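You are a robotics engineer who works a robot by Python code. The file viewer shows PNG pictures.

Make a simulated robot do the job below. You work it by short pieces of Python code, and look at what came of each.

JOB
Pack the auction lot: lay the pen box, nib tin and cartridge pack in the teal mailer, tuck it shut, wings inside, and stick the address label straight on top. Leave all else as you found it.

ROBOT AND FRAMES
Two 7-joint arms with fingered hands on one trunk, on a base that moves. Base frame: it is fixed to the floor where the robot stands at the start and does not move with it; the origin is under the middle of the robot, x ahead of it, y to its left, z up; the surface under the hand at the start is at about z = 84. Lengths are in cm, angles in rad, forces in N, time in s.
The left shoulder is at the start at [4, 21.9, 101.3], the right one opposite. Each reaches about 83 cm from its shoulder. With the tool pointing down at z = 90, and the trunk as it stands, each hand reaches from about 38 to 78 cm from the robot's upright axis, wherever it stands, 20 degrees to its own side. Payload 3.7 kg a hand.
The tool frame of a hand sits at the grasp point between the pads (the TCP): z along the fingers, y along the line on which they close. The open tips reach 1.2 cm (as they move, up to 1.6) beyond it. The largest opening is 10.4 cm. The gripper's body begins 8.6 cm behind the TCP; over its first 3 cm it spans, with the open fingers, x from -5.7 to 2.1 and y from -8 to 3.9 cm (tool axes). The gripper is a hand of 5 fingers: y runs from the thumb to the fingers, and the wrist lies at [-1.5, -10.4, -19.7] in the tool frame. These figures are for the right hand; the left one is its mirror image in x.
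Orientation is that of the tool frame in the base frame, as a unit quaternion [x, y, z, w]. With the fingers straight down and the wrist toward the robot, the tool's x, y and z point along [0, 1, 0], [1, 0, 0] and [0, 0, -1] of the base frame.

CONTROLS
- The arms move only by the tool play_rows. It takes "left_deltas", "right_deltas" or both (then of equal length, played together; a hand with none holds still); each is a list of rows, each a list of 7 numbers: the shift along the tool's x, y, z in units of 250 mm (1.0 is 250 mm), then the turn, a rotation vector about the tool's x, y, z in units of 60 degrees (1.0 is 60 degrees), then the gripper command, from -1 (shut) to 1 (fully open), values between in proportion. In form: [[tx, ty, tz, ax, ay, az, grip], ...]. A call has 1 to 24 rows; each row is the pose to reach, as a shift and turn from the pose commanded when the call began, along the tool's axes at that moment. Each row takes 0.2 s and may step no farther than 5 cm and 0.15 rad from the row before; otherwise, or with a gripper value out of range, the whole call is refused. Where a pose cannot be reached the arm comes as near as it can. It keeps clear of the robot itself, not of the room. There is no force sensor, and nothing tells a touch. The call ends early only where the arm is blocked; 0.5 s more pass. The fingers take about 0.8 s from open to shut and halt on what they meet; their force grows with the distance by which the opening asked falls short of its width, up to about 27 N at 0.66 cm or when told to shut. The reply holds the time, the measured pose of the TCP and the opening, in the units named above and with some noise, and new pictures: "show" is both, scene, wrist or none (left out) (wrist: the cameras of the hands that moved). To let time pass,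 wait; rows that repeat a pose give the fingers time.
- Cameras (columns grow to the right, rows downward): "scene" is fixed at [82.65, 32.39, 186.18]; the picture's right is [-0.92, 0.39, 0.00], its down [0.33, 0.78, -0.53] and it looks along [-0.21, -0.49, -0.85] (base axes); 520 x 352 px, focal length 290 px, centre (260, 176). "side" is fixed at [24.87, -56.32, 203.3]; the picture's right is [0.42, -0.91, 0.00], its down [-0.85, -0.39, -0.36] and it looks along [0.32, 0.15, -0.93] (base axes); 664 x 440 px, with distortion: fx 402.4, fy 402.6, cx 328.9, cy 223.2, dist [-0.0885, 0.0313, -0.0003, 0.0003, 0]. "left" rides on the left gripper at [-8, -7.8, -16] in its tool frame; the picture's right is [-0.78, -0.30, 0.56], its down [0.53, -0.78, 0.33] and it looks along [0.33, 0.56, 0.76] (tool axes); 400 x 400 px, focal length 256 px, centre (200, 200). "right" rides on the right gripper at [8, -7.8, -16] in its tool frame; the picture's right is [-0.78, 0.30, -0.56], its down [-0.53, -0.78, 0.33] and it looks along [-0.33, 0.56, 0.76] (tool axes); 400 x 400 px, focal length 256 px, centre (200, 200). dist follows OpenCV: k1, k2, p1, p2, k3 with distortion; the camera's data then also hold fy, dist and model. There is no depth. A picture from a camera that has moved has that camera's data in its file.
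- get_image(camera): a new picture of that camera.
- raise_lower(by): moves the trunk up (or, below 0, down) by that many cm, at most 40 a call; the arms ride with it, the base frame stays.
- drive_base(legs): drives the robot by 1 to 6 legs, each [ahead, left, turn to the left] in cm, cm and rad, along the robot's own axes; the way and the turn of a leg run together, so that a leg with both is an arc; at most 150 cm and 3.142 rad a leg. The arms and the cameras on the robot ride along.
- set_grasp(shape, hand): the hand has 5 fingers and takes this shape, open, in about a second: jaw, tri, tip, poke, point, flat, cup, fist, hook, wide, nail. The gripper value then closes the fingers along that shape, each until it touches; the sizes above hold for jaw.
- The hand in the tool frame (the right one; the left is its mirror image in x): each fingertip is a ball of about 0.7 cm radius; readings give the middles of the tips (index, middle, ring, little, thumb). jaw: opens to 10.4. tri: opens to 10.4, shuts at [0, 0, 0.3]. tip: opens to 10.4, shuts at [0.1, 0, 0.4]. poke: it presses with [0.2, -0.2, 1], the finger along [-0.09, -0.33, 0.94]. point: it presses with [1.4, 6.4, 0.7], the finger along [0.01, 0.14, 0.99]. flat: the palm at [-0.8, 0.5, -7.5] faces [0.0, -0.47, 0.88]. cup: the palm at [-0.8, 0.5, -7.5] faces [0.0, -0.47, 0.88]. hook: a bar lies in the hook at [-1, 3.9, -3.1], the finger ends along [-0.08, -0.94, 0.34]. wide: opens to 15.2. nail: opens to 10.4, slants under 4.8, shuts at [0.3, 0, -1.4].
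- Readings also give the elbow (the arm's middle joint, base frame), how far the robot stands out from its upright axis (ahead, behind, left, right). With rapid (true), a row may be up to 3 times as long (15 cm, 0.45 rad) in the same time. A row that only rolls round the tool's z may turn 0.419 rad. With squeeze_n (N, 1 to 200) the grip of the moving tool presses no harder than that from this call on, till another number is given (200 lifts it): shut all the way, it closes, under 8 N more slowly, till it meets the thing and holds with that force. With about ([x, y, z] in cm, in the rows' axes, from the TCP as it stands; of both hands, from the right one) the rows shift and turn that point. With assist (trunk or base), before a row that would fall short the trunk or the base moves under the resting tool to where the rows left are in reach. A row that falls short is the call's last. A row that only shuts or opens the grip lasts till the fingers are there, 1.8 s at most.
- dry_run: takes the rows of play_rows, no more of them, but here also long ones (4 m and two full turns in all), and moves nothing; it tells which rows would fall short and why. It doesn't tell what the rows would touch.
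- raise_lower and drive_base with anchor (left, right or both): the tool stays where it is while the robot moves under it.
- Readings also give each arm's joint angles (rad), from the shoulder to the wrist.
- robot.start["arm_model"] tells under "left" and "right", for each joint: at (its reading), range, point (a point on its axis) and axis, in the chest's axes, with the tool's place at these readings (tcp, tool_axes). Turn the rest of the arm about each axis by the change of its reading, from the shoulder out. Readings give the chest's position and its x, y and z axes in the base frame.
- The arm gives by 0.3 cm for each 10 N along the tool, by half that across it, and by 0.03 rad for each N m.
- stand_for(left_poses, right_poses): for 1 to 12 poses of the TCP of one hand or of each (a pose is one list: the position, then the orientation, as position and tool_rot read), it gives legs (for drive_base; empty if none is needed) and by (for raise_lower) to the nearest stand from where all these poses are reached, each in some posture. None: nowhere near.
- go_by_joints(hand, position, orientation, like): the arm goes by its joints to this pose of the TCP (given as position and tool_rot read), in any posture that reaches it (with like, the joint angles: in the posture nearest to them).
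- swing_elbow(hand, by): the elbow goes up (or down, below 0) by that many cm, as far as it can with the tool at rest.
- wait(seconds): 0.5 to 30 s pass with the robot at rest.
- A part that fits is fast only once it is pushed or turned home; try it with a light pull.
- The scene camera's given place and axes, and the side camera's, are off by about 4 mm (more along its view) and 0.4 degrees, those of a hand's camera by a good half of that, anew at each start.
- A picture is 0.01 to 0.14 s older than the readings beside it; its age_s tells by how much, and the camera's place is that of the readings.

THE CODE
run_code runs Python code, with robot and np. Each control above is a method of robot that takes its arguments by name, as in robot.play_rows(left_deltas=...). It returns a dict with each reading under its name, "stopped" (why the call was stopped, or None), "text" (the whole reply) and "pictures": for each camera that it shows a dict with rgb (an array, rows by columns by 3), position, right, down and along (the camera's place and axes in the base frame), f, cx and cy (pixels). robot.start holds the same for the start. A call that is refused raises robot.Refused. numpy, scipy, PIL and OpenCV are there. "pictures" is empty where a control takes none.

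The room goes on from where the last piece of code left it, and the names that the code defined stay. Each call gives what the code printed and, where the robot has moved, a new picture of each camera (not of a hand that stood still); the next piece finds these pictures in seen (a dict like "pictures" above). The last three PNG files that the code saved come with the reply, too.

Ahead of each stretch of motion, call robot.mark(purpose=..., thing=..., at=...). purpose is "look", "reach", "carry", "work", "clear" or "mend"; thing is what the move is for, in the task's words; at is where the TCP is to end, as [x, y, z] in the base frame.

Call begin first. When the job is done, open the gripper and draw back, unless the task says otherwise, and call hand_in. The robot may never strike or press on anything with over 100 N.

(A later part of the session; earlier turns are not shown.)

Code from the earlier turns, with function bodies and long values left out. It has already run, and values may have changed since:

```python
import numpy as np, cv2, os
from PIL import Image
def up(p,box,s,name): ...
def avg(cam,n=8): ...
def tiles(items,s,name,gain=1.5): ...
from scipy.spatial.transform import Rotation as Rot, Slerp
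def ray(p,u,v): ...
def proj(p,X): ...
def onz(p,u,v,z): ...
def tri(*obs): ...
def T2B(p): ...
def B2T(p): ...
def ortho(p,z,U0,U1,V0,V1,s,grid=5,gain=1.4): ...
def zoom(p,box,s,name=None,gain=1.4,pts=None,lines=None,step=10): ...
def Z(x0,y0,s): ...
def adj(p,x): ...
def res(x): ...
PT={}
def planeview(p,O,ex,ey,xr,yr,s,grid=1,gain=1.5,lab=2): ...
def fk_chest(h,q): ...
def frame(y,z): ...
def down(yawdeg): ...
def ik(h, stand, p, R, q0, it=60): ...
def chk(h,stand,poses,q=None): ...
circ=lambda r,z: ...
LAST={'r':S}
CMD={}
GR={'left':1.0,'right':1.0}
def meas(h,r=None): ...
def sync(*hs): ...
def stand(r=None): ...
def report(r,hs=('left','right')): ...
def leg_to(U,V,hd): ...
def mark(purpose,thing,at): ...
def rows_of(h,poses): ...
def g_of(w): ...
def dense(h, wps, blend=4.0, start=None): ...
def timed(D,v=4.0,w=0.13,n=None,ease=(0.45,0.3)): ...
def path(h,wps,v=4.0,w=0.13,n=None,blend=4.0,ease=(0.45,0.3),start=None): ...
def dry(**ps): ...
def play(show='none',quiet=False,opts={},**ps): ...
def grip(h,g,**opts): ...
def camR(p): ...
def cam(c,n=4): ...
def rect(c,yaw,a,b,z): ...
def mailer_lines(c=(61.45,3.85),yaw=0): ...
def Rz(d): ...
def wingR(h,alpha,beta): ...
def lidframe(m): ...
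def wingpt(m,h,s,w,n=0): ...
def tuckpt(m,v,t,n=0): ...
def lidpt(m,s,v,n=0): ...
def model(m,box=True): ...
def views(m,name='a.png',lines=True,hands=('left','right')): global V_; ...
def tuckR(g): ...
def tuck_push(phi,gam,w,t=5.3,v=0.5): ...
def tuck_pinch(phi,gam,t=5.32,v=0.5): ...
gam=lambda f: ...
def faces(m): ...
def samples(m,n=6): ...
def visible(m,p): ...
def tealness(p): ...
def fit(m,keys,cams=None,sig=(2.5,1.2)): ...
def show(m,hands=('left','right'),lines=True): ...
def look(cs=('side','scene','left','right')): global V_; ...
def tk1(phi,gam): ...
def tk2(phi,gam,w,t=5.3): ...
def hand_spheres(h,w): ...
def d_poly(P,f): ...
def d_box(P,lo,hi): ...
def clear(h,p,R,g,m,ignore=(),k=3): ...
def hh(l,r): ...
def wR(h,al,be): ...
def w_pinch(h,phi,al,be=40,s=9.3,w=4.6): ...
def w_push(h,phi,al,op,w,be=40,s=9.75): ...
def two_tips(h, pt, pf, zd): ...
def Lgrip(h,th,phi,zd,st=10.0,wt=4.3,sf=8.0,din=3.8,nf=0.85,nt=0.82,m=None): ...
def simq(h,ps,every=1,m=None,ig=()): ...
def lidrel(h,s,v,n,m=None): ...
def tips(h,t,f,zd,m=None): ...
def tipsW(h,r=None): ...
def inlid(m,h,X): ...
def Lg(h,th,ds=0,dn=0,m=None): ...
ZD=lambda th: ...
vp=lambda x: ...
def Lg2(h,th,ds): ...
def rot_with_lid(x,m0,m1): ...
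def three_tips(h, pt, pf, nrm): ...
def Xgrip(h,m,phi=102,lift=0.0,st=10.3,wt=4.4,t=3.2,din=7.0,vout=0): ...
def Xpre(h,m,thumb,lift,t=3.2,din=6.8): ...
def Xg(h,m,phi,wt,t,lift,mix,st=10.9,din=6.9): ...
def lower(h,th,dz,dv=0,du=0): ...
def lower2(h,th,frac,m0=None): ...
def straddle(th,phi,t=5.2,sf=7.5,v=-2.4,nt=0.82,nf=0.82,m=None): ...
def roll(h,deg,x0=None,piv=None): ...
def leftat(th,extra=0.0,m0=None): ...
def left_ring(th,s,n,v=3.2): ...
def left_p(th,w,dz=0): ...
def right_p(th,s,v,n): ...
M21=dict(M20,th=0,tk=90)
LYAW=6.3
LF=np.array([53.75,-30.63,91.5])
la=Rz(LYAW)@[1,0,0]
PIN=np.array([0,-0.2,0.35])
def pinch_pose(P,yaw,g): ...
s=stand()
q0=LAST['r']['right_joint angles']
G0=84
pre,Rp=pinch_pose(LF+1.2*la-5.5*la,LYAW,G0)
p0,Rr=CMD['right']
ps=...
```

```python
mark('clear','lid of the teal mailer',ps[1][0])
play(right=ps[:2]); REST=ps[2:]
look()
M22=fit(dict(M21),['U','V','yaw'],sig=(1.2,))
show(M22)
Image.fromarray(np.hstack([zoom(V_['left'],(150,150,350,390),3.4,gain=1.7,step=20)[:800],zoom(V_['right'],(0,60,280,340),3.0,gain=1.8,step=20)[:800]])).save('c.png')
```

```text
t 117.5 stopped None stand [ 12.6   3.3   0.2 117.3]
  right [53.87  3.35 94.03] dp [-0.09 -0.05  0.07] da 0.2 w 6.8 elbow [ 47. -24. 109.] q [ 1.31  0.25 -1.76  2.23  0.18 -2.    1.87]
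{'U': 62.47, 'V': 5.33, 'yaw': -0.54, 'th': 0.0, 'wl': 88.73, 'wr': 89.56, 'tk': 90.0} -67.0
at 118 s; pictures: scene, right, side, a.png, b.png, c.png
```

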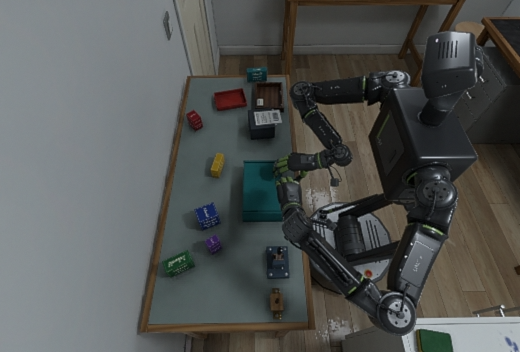

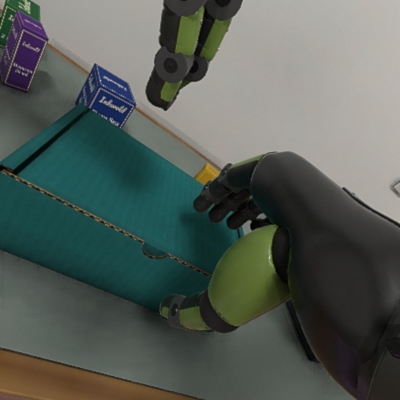

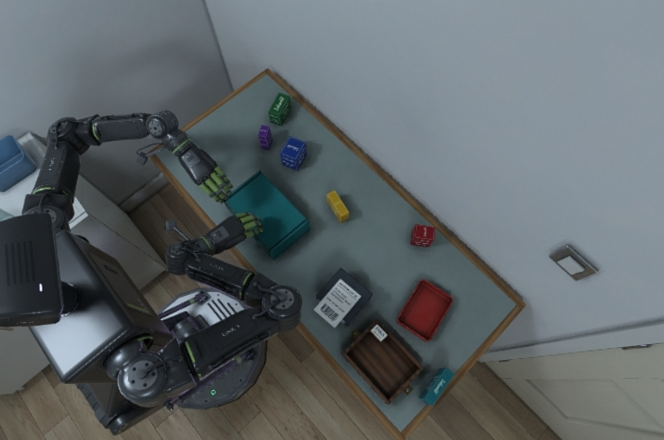

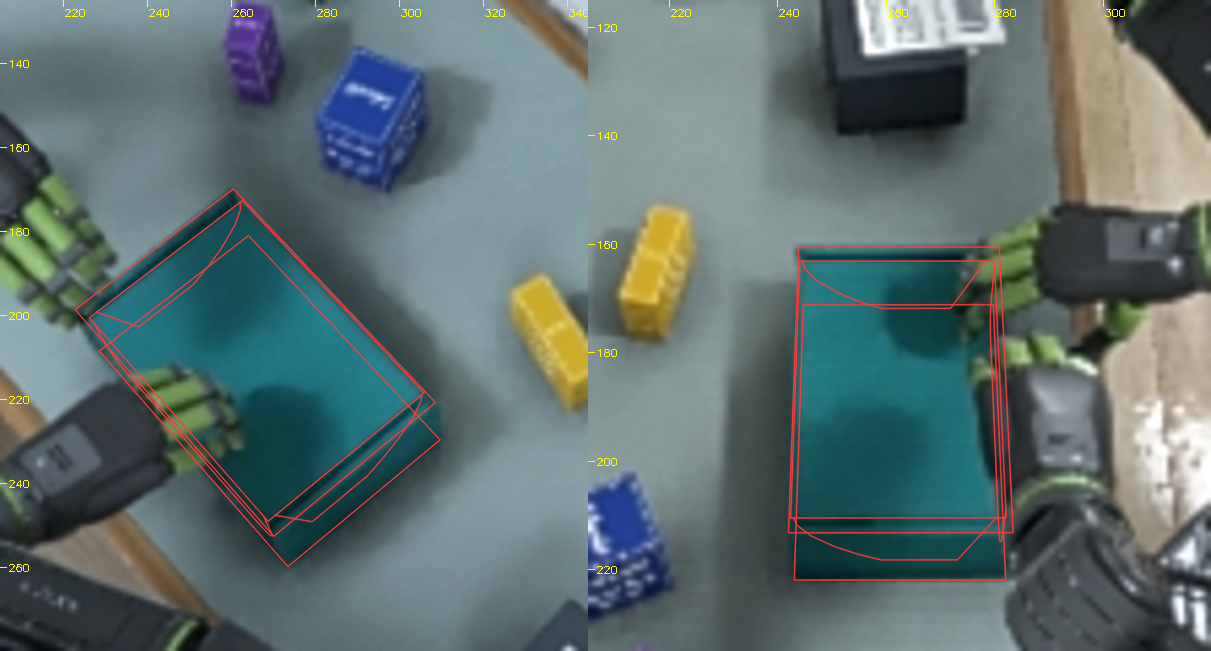

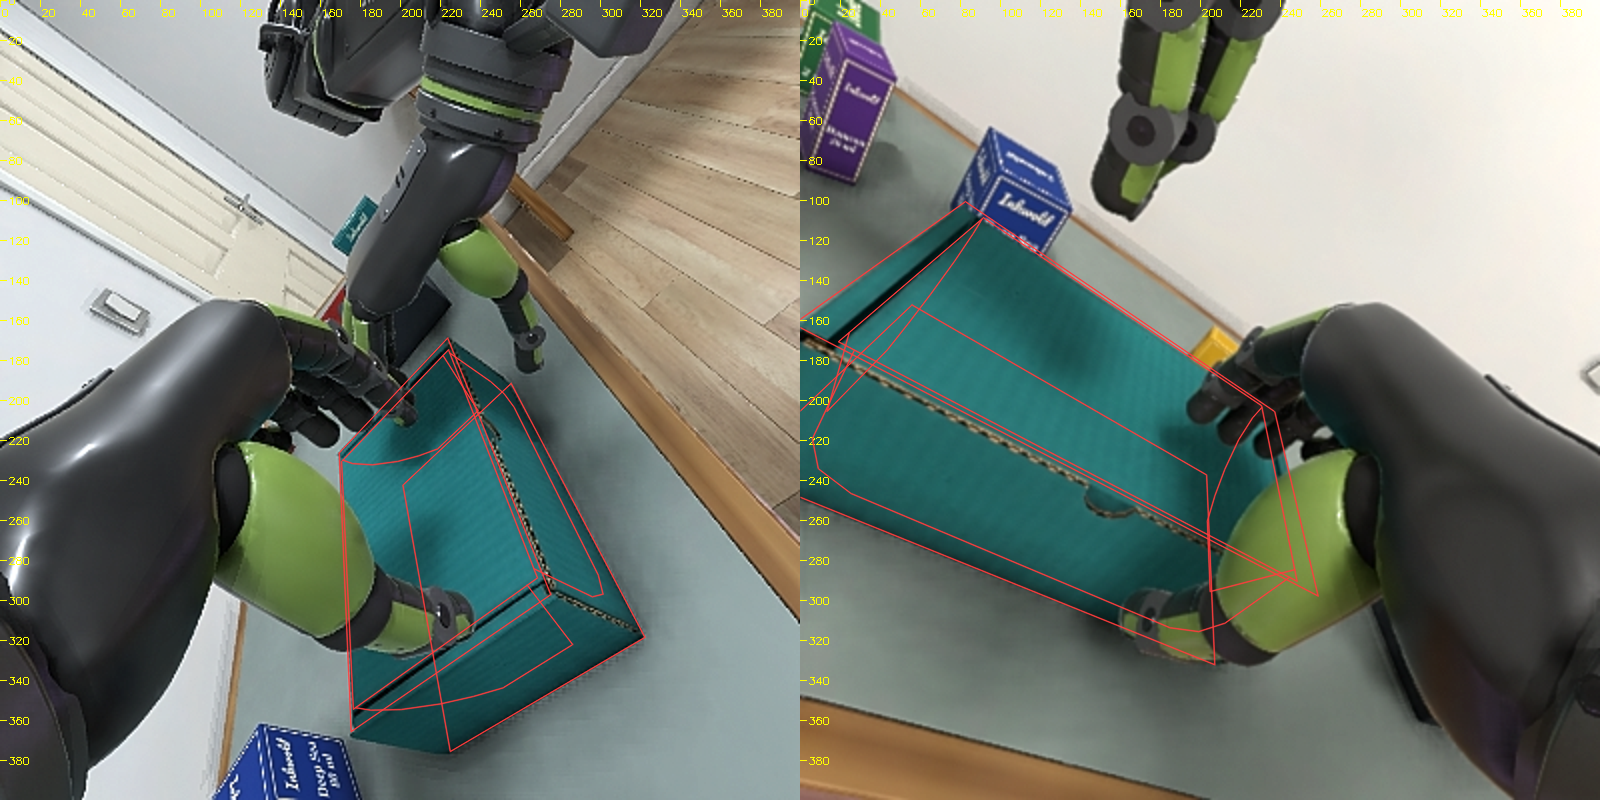

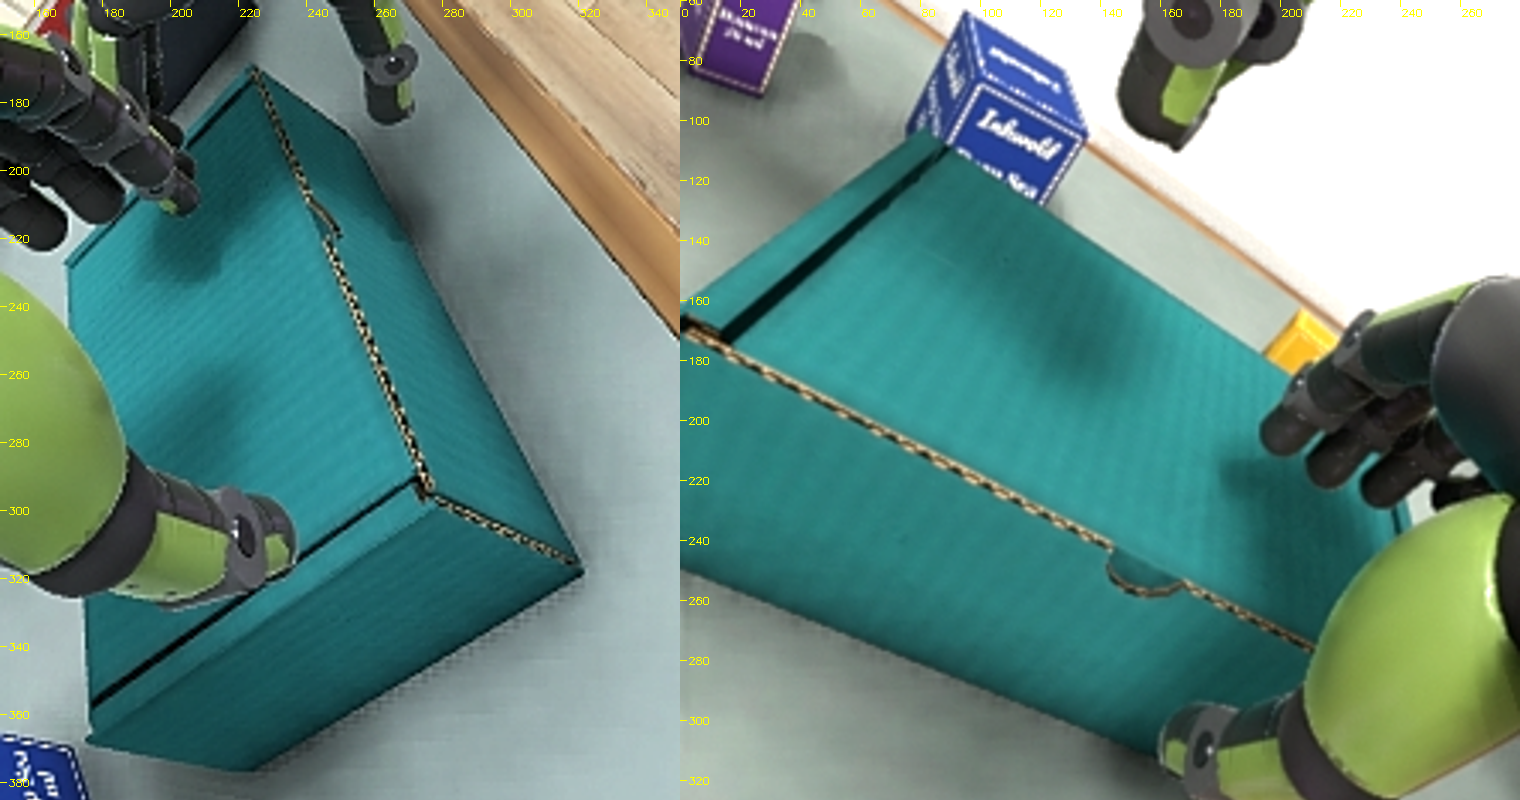

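```python
MB=M22
if dry(right=REST):
    mark('reach','address label',REST[-1][0])
    play(right=REST)
    look()
    LC=np.array([PT['lab_'+k] for k in ('FL','BL','BR','FR','FL')])
    L=[T2B(LC)]
    Image.fromarray(np.hstack([zoom(V_['right'],(0,0,400,400),2.2,gain=1.5,lines=L,step=20),zoom(V_['right'],(100,130,300,330),4.4,gain=2.0,step=10)])).save('a.png')
    Image.fromarray(np.hstack([zoom(V_['side'],(280,260,380,360),8,gain=1.3,step=10,lines=L),zoom(V_['scene'],(245,85,315,155),800/70,gain=1.5,step=10,lines=L)[:800]])).save('b.png')
    zoom(V_['left'],(100,80,300,280),4,'c.png',gain=1.5,lines=L)
```

```text
13 rows; every row is in reach
t 122.8 stopped None stand [ 12.4   3.2   0.2 117.2]
  right [ 49.06 -31.01  91.55] dp [-0.09  0.13 -0.19] da 0.3 w 4.37 elbow [ 18. -48. 107.] q [ 0.04  1.29 -1.21  1.87 -1.82 -1.61  2.63]
at 123 s; pictures: scene, right, side, a.png, b.png, c.png
```

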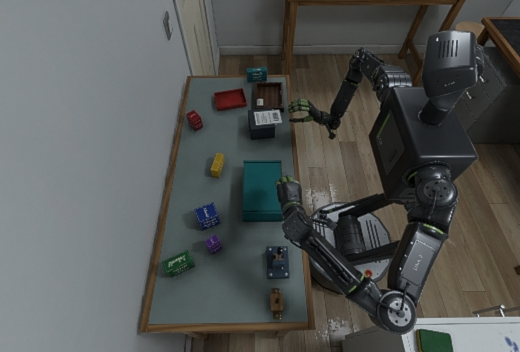

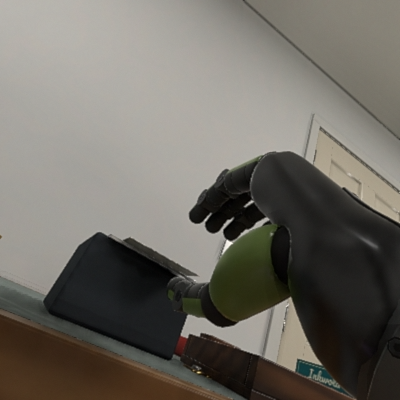

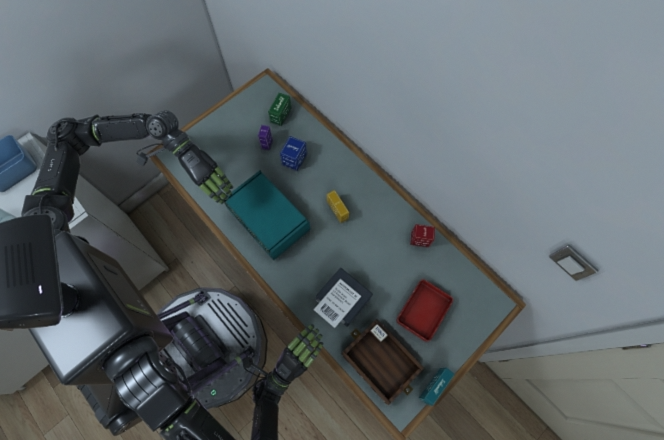

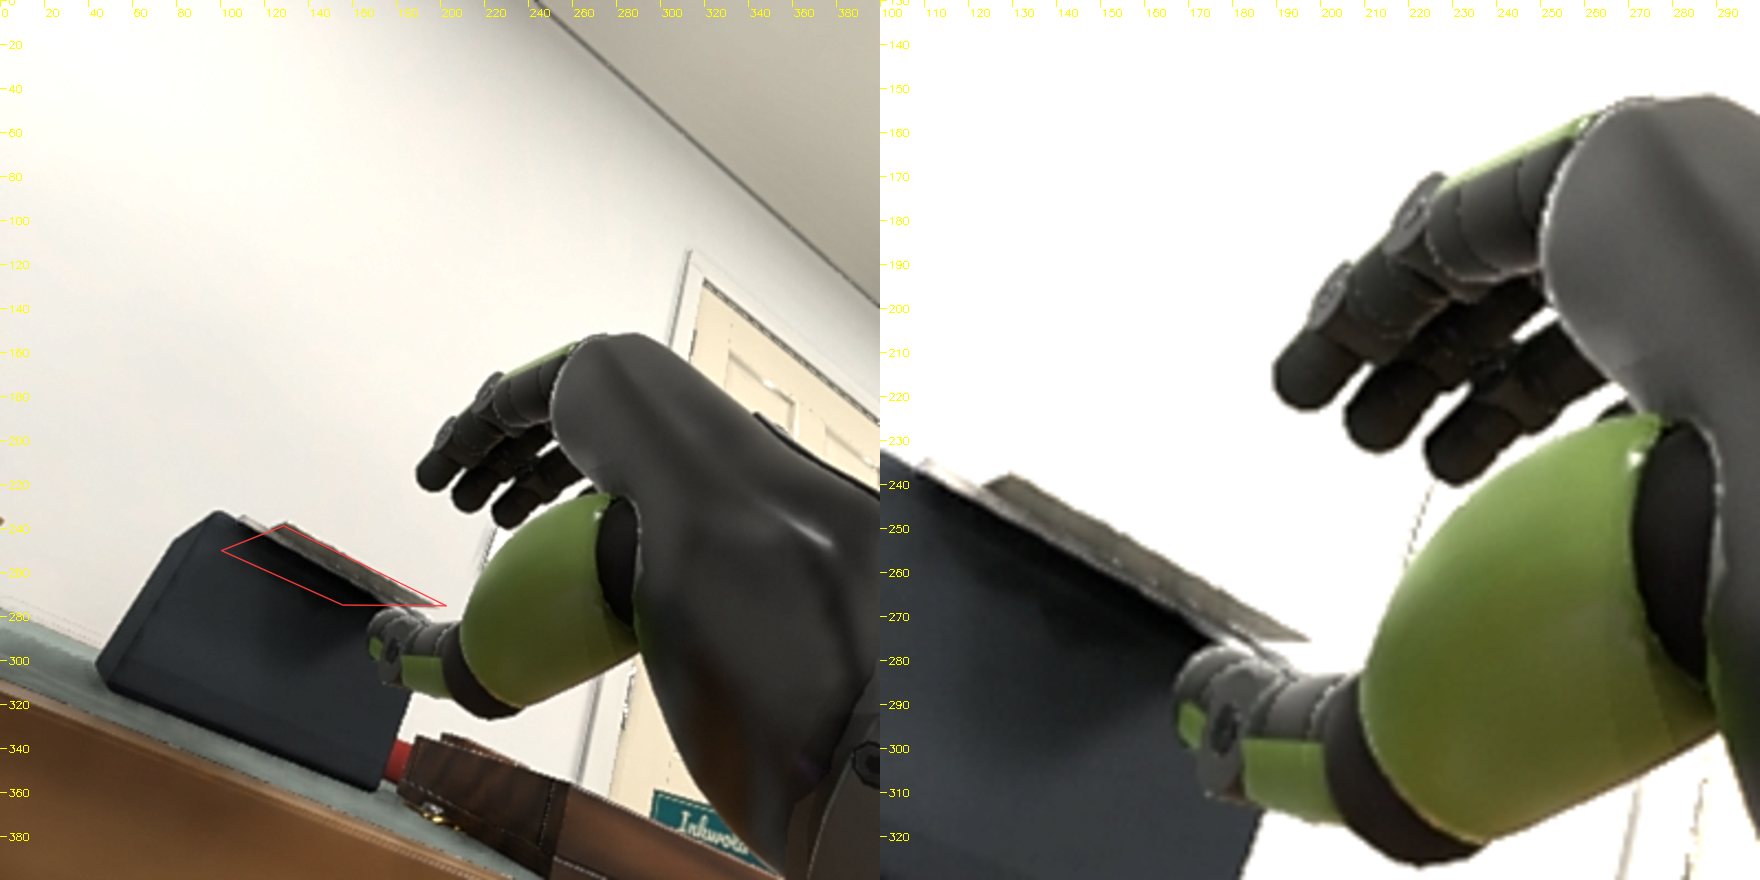

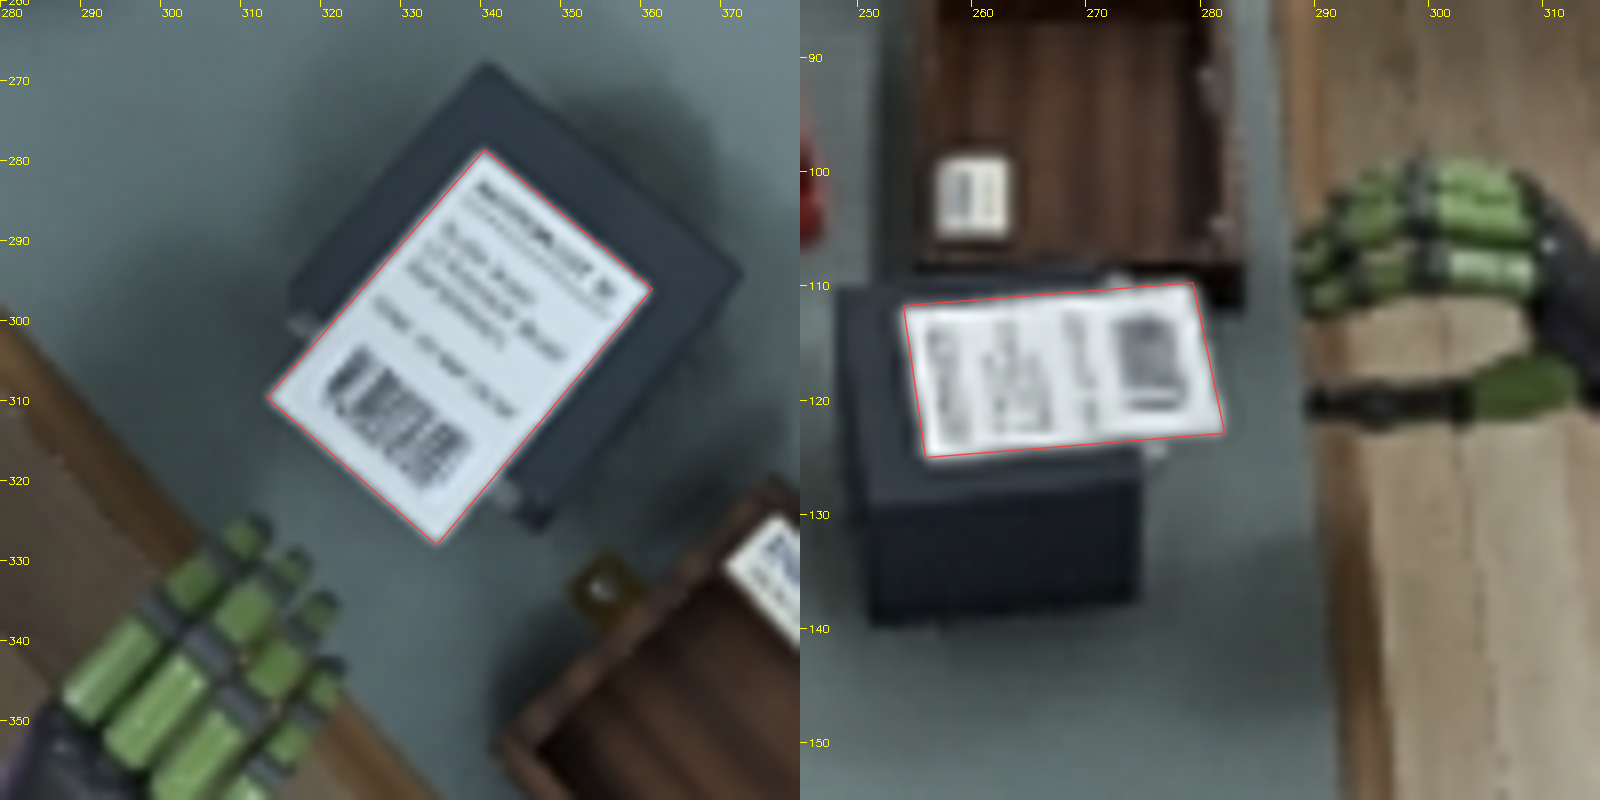

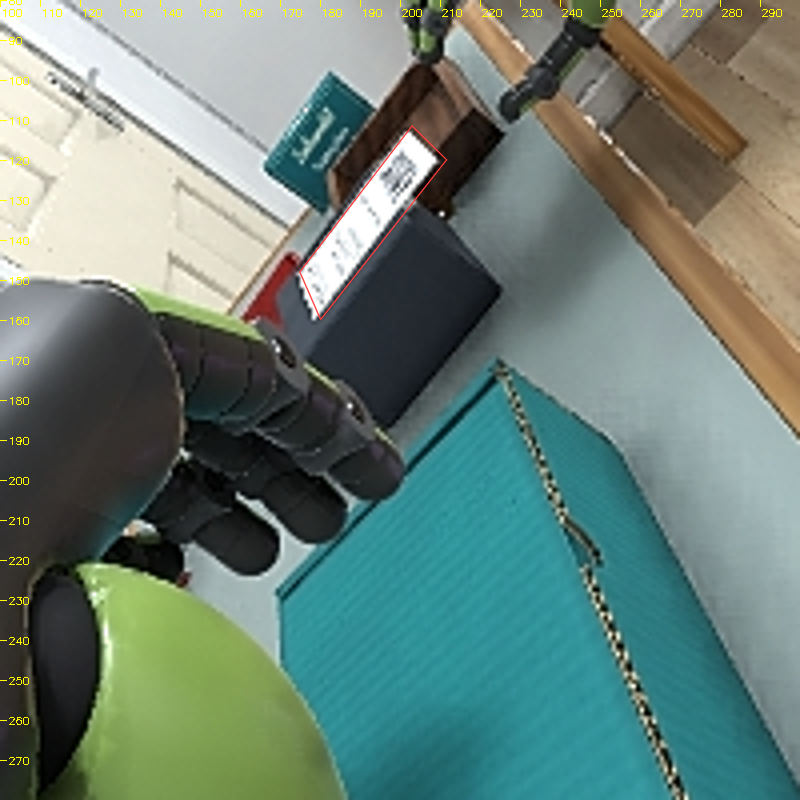

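```python
def ray(p,uv):
    X=onz(p,uv,p['position'][2]+ (10 if (np.array(p['along'])+np.array(p['right'])*(uv[0]-p['cx'])/p['f']+np.array(p['down'])*(uv[1]-p['cy'])/p['f'])[2]>0 else -10))
    d=np.array(X)-np.array(p['position']); return np.array(p['position'],float),d/np.linalg.norm(d)
def triw(obs):
    from scipy.optimize import least_squares
    f=lambda X:np.concatenate([(proj(V_[c],T2B(X))-np.array(uv))*(np.linalg.norm(T2B(X)-V_[c]['position'])/V_[c]['f'])*(3 if c in('left','right') else 1) for c,uv in obs.items()])
    o=least_squares(f,np.array([58,-15,92.])); return o.x,np.round(o.fun,2)
for nm,obs in {'FL':dict(right=(129.5,237.3),side=(313.3,309.6),scene=(282.2,122.8)),'FR':dict(right=(197.8,275.5),side=(334.5,328),scene=(279.3,109.8)),'barL':dict(right=(110,234.3),side=(316.5,300.3),scene=(277,124.8))}.items():
    print(nm,*triw(obs))
print(tipsW('right'))
for c in ('right','side','scene'): print(c,np.round(proj(V_[c],T2B(tipsW('right'))),1).tolist())
```

```text
FL [ 53.29 -26.79  91.43] [-0.01  0.01 -0.02  0.   -0.   -0.05]
FR [ 54.34 -34.16  91.51] [ 0.2   0.   -0.1  -0.31 -0.13  0.32]
barL [ 55.66 -25.38  91.49] [ 0.06  0.01 -0.09 -0.07 -0.03  0.11]
[[ 49.67 -30.42  94.42]
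 [ 49.84 -32.1   94.45]
 [ 49.68 -33.63  94.49]
 [ 48.64 -35.32  94.83]
 [ 49.   -30.99  88.56]]
right [[197.6, 217.2], [213.9, 227.3], [230.0, 235.3], [254.7, 238.9], [178.1, 292.1]]
side [[311.8, 327.2], [316.5, 331.5], [320.0, 336.2], [321.3, 343.7], [312.2, 332.7]]
scene [[290.5, 111.7], [289.8, 108.9], [290.0, 106.4], [292.1, 103.1], [290.7, 120.1]]
at 123 s; pictures: none, as the robot has not moved
```

```python
def ray(p,u,v):
    R_=np.column_stack([p['right'],p['down'],p['along']]); o=np.array(p['position'],float)
    x=np.array([(u-p['cx'])/p['f'],(v-p['cy'])/p['f'],1.0])
    for _ in range(8):
        e=np.array([u,v])-proj(p,o+50*R_@x); x[:2]+=e/p['f']
    d=R_@x; return o,d/np.linalg.norm(d)
LYAW=6.7; LF=np.array([53.8,-30.53,91.47]); la=Rz(LYAW)@[1,0,0]
pk,Rk=pinch_pose(LF+1.1*la+[0.05,-0.08,0.2],LYAW,85)
ps=path('right',[(pk,Rk,g_of(2.2))],v=2.0,w=0.1,ease=(0.6,0.3))
print(len(ps),np.round(pk,2),clear('right',*ps[-1],MB,k=4))
if dry(right=ps):
    mark('reach','address label',pk)
    play(right=ps)
    look(('right','left','side'))
    print(np.round(tipsW('right'),2))
    LC=np.array([[53.29,-26.79,91.45],[64.8,-25.45,91.45],[65.7,-32.95,91.5],[54.25,-34.27,91.5],[53.29,-26.79,91.45]]); L=[T2B(LC)]
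    Image.fromarray(np.hstack([zoom(V_['right'],(90,150,290,350),4,gain=2.0,step=10),zoom(V_['left'],(160,80,250,170),800/90,gain=1.5)[:800]])).save('a.png')
```

```text
5 [ 54.61 -30.52  91.9 ] thumb_tip/label 0.2 thumb_tip/disp 0.5 thumb/label 0.6 index_tip/label 1.1
5 rows; every row is in reach
t 124.4 stopped None stand [ 12.5   3.1   0.2 117.2]
  right [ 54.67 -30.65  91.73] dp [ 0.06 -0.13 -0.17] da 0.4 w 1.88 elbow [ 20. -48. 105.] q [ 0.18  1.21 -1.2   1.78 -1.78 -1.48  2.67]
[[ 54.94 -30.05  93.08]
 [ 55.26 -31.68  93.5 ]
 [ 55.16 -33.33  93.57]
 [ 54.19 -35.05  93.96]
 [ 54.72 -30.66  90.46]]
at 124 s; pictures: scene, right, side, a.png
```

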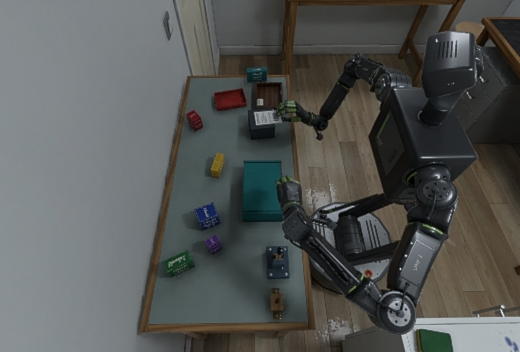

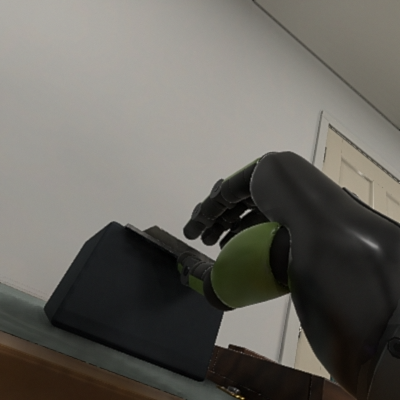

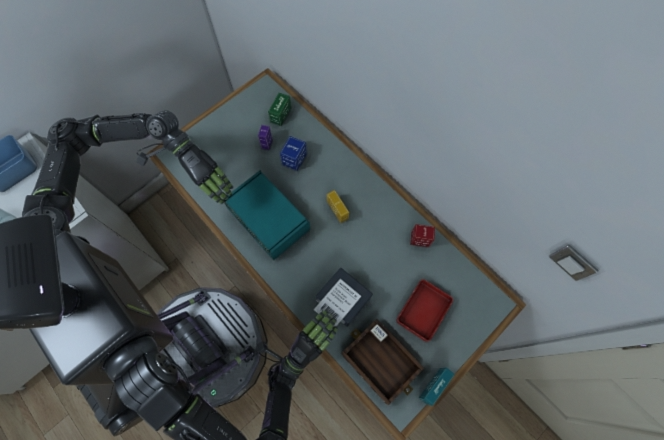

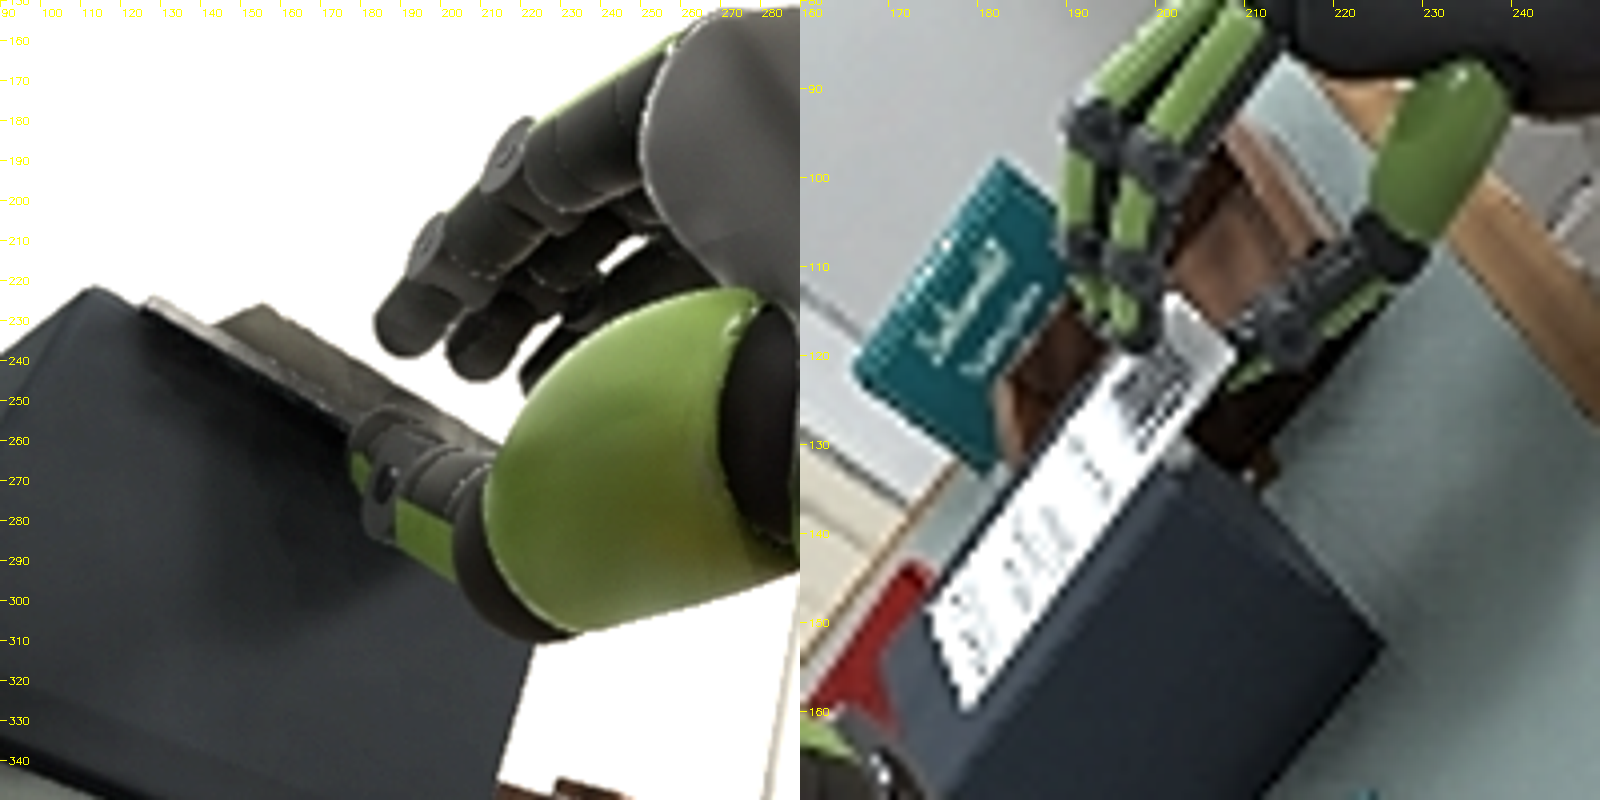

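```python
grip('right',-1,squeeze_n=10)
look(('right','left','side','scene'))
print(np.round(tipsW('right'),2)); print(LAST['r']['right_fingertips'])
Image.fromarray(np.hstack([zoom(V_['right'],(90,150,290,350),4,gain=2.0,step=10),zoom(V_['left'],(160,80,250,170),800/90,gain=1.5)[:800]])).save('a.png')
Image.fromarray(np.hstack([zoom(V_['side'],(280,260,380,360),8,gain=1.3,step=10,lines=L),zoom(V_['scene'],(245,85,315,155),800/70,gain=1.5,step=10,lines=L)[:800]])).save('b.png')
```

```text
t 125.7 stopped None stand [ 12.5   3.1   0.2 117.2]
  right [ 54.68 -30.67  91.72] dp [ 0.07 -0.15 -0.18] da 0.1 w 0.0 elbow [ 20. -48. 105.] q [ 0.18  1.22 -1.2   1.78 -1.78 -1.48  2.67]
[[ 55.08 -30.03  92.28]
 [ 55.14 -31.71  92.29]
 [ 55.21 -33.5   92.17]
 [ 54.01 -35.05  92.11]
 [ 54.91 -30.64  91.01]]
[[0.59, 0.6, 0.42], [-1.09, 0.6, 0.28], [-2.87, 0.46, 0.16], [-4.27, 0.28, -1.2], [0.0, -0.69, 0.29]]
at 126 s; pictures: scene, right, side, a.png, b.png
```

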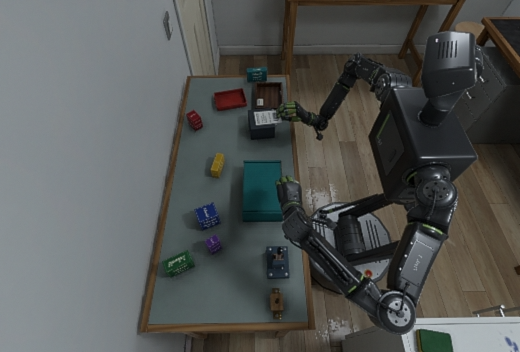

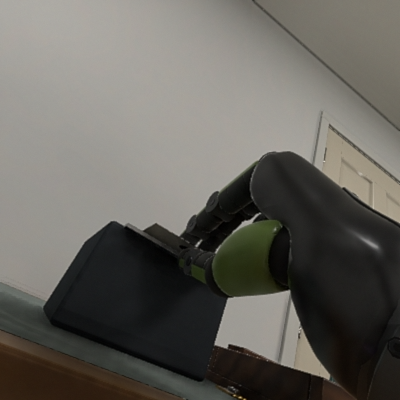

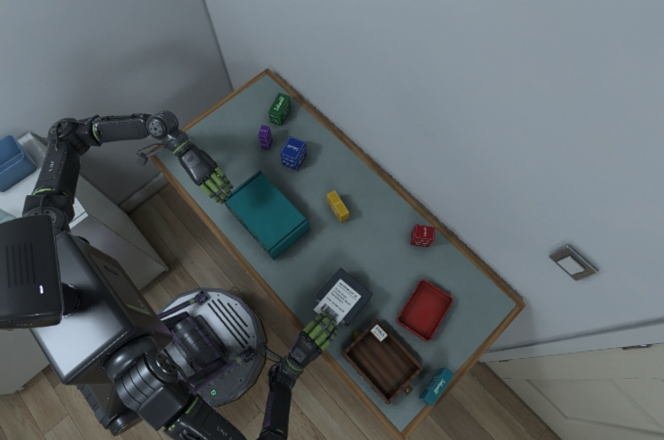

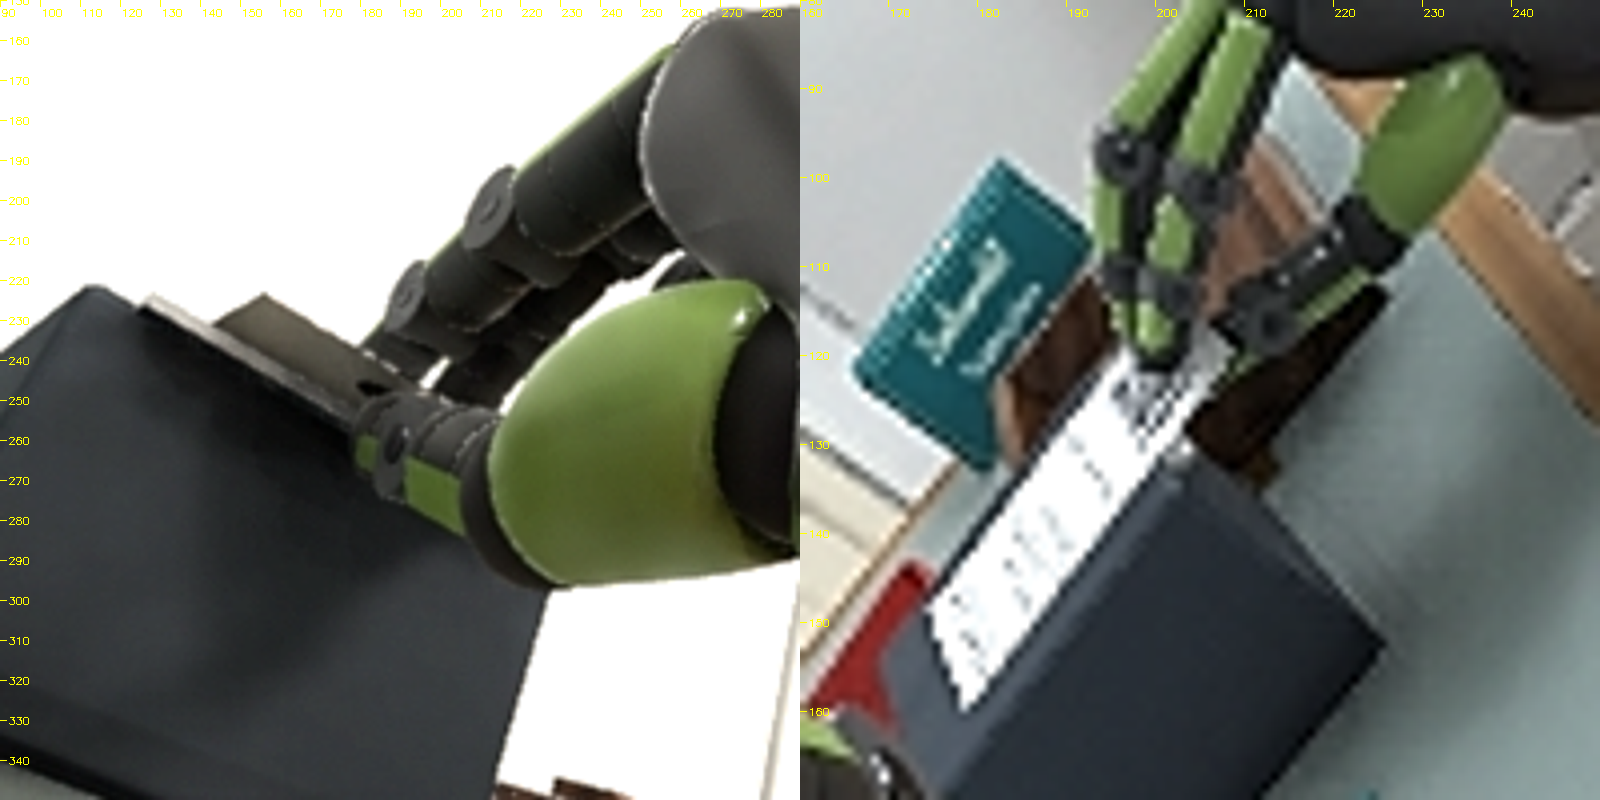

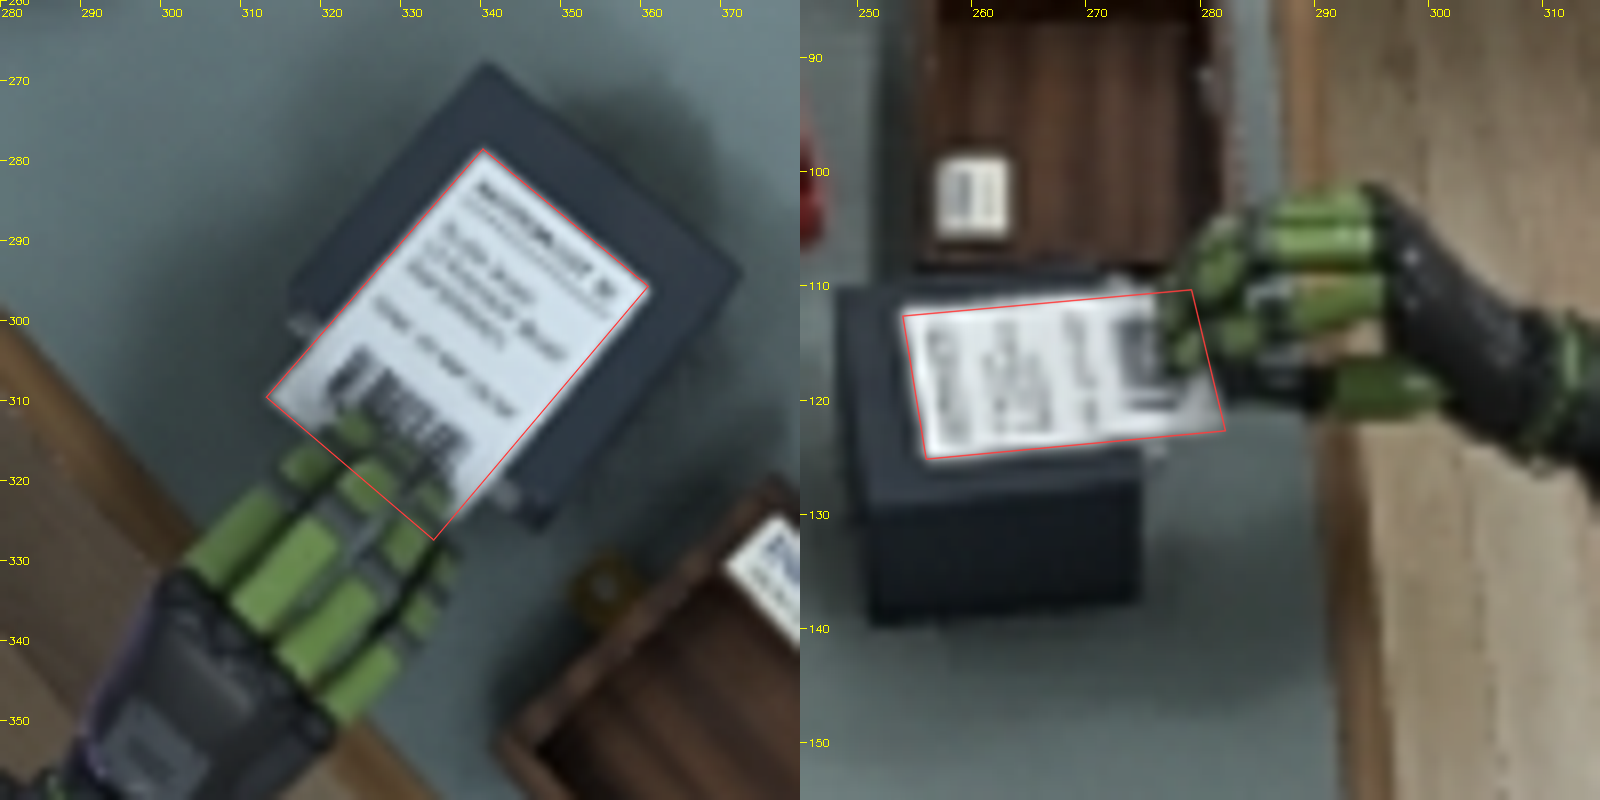

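```python
PK=(CMD['right'][0].copy(),CMD['right'][1].copy())
ps=[(PK[0]+la*a+[0,0,z],PK[1],-1) for a,z in [(0.02,0.5),(0.1,1.2),(0.22,1.8),(0.28,2.1)]]
mark('carry','address label',[57.8,5.3,94.2])
play(right=ps)
look(('right','left','side','scene'))
print(LAST['r']['right_fingertips'])
Image.fromarray(np.hstack([zoom(V_['right'],(90,150,290,350),4,gain=2.0,step=10),zoom(V_['left'],(160,80,250,170),800/90,gain=1.5)[:800]])).save('a.png')
Image.fromarray(np.hstack([zoom(V_['side'],(280,260,380,360),8,gain=1.3,step=10,lines=L),zoom(V_['scene'],(245,85,315,155),800/70,gain=1.5,step=10,lines=L)[:800]])).save('b.png')
```

```text
t 126.9 stopped None stand [ 12.5   3.1   0.2 117.2]
  right [ 54.91 -30.45  93.88] dp [ 0.02  0.03 -0.12] da 0.2 w 0.0 elbow [ 19. -48. 106.] q [ 0.19  1.26 -1.18  1.85 -1.75 -1.46  2.65]
[[0.59, 0.6, 0.42], [-1.08, 0.62, 0.43], [-2.69, 0.09, -0.02], [-4.29, 0.17, -1.21], [-0.03, -0.5, 0.26]]
at 127 s; pictures: scene, right, side, a.png, b.png
```

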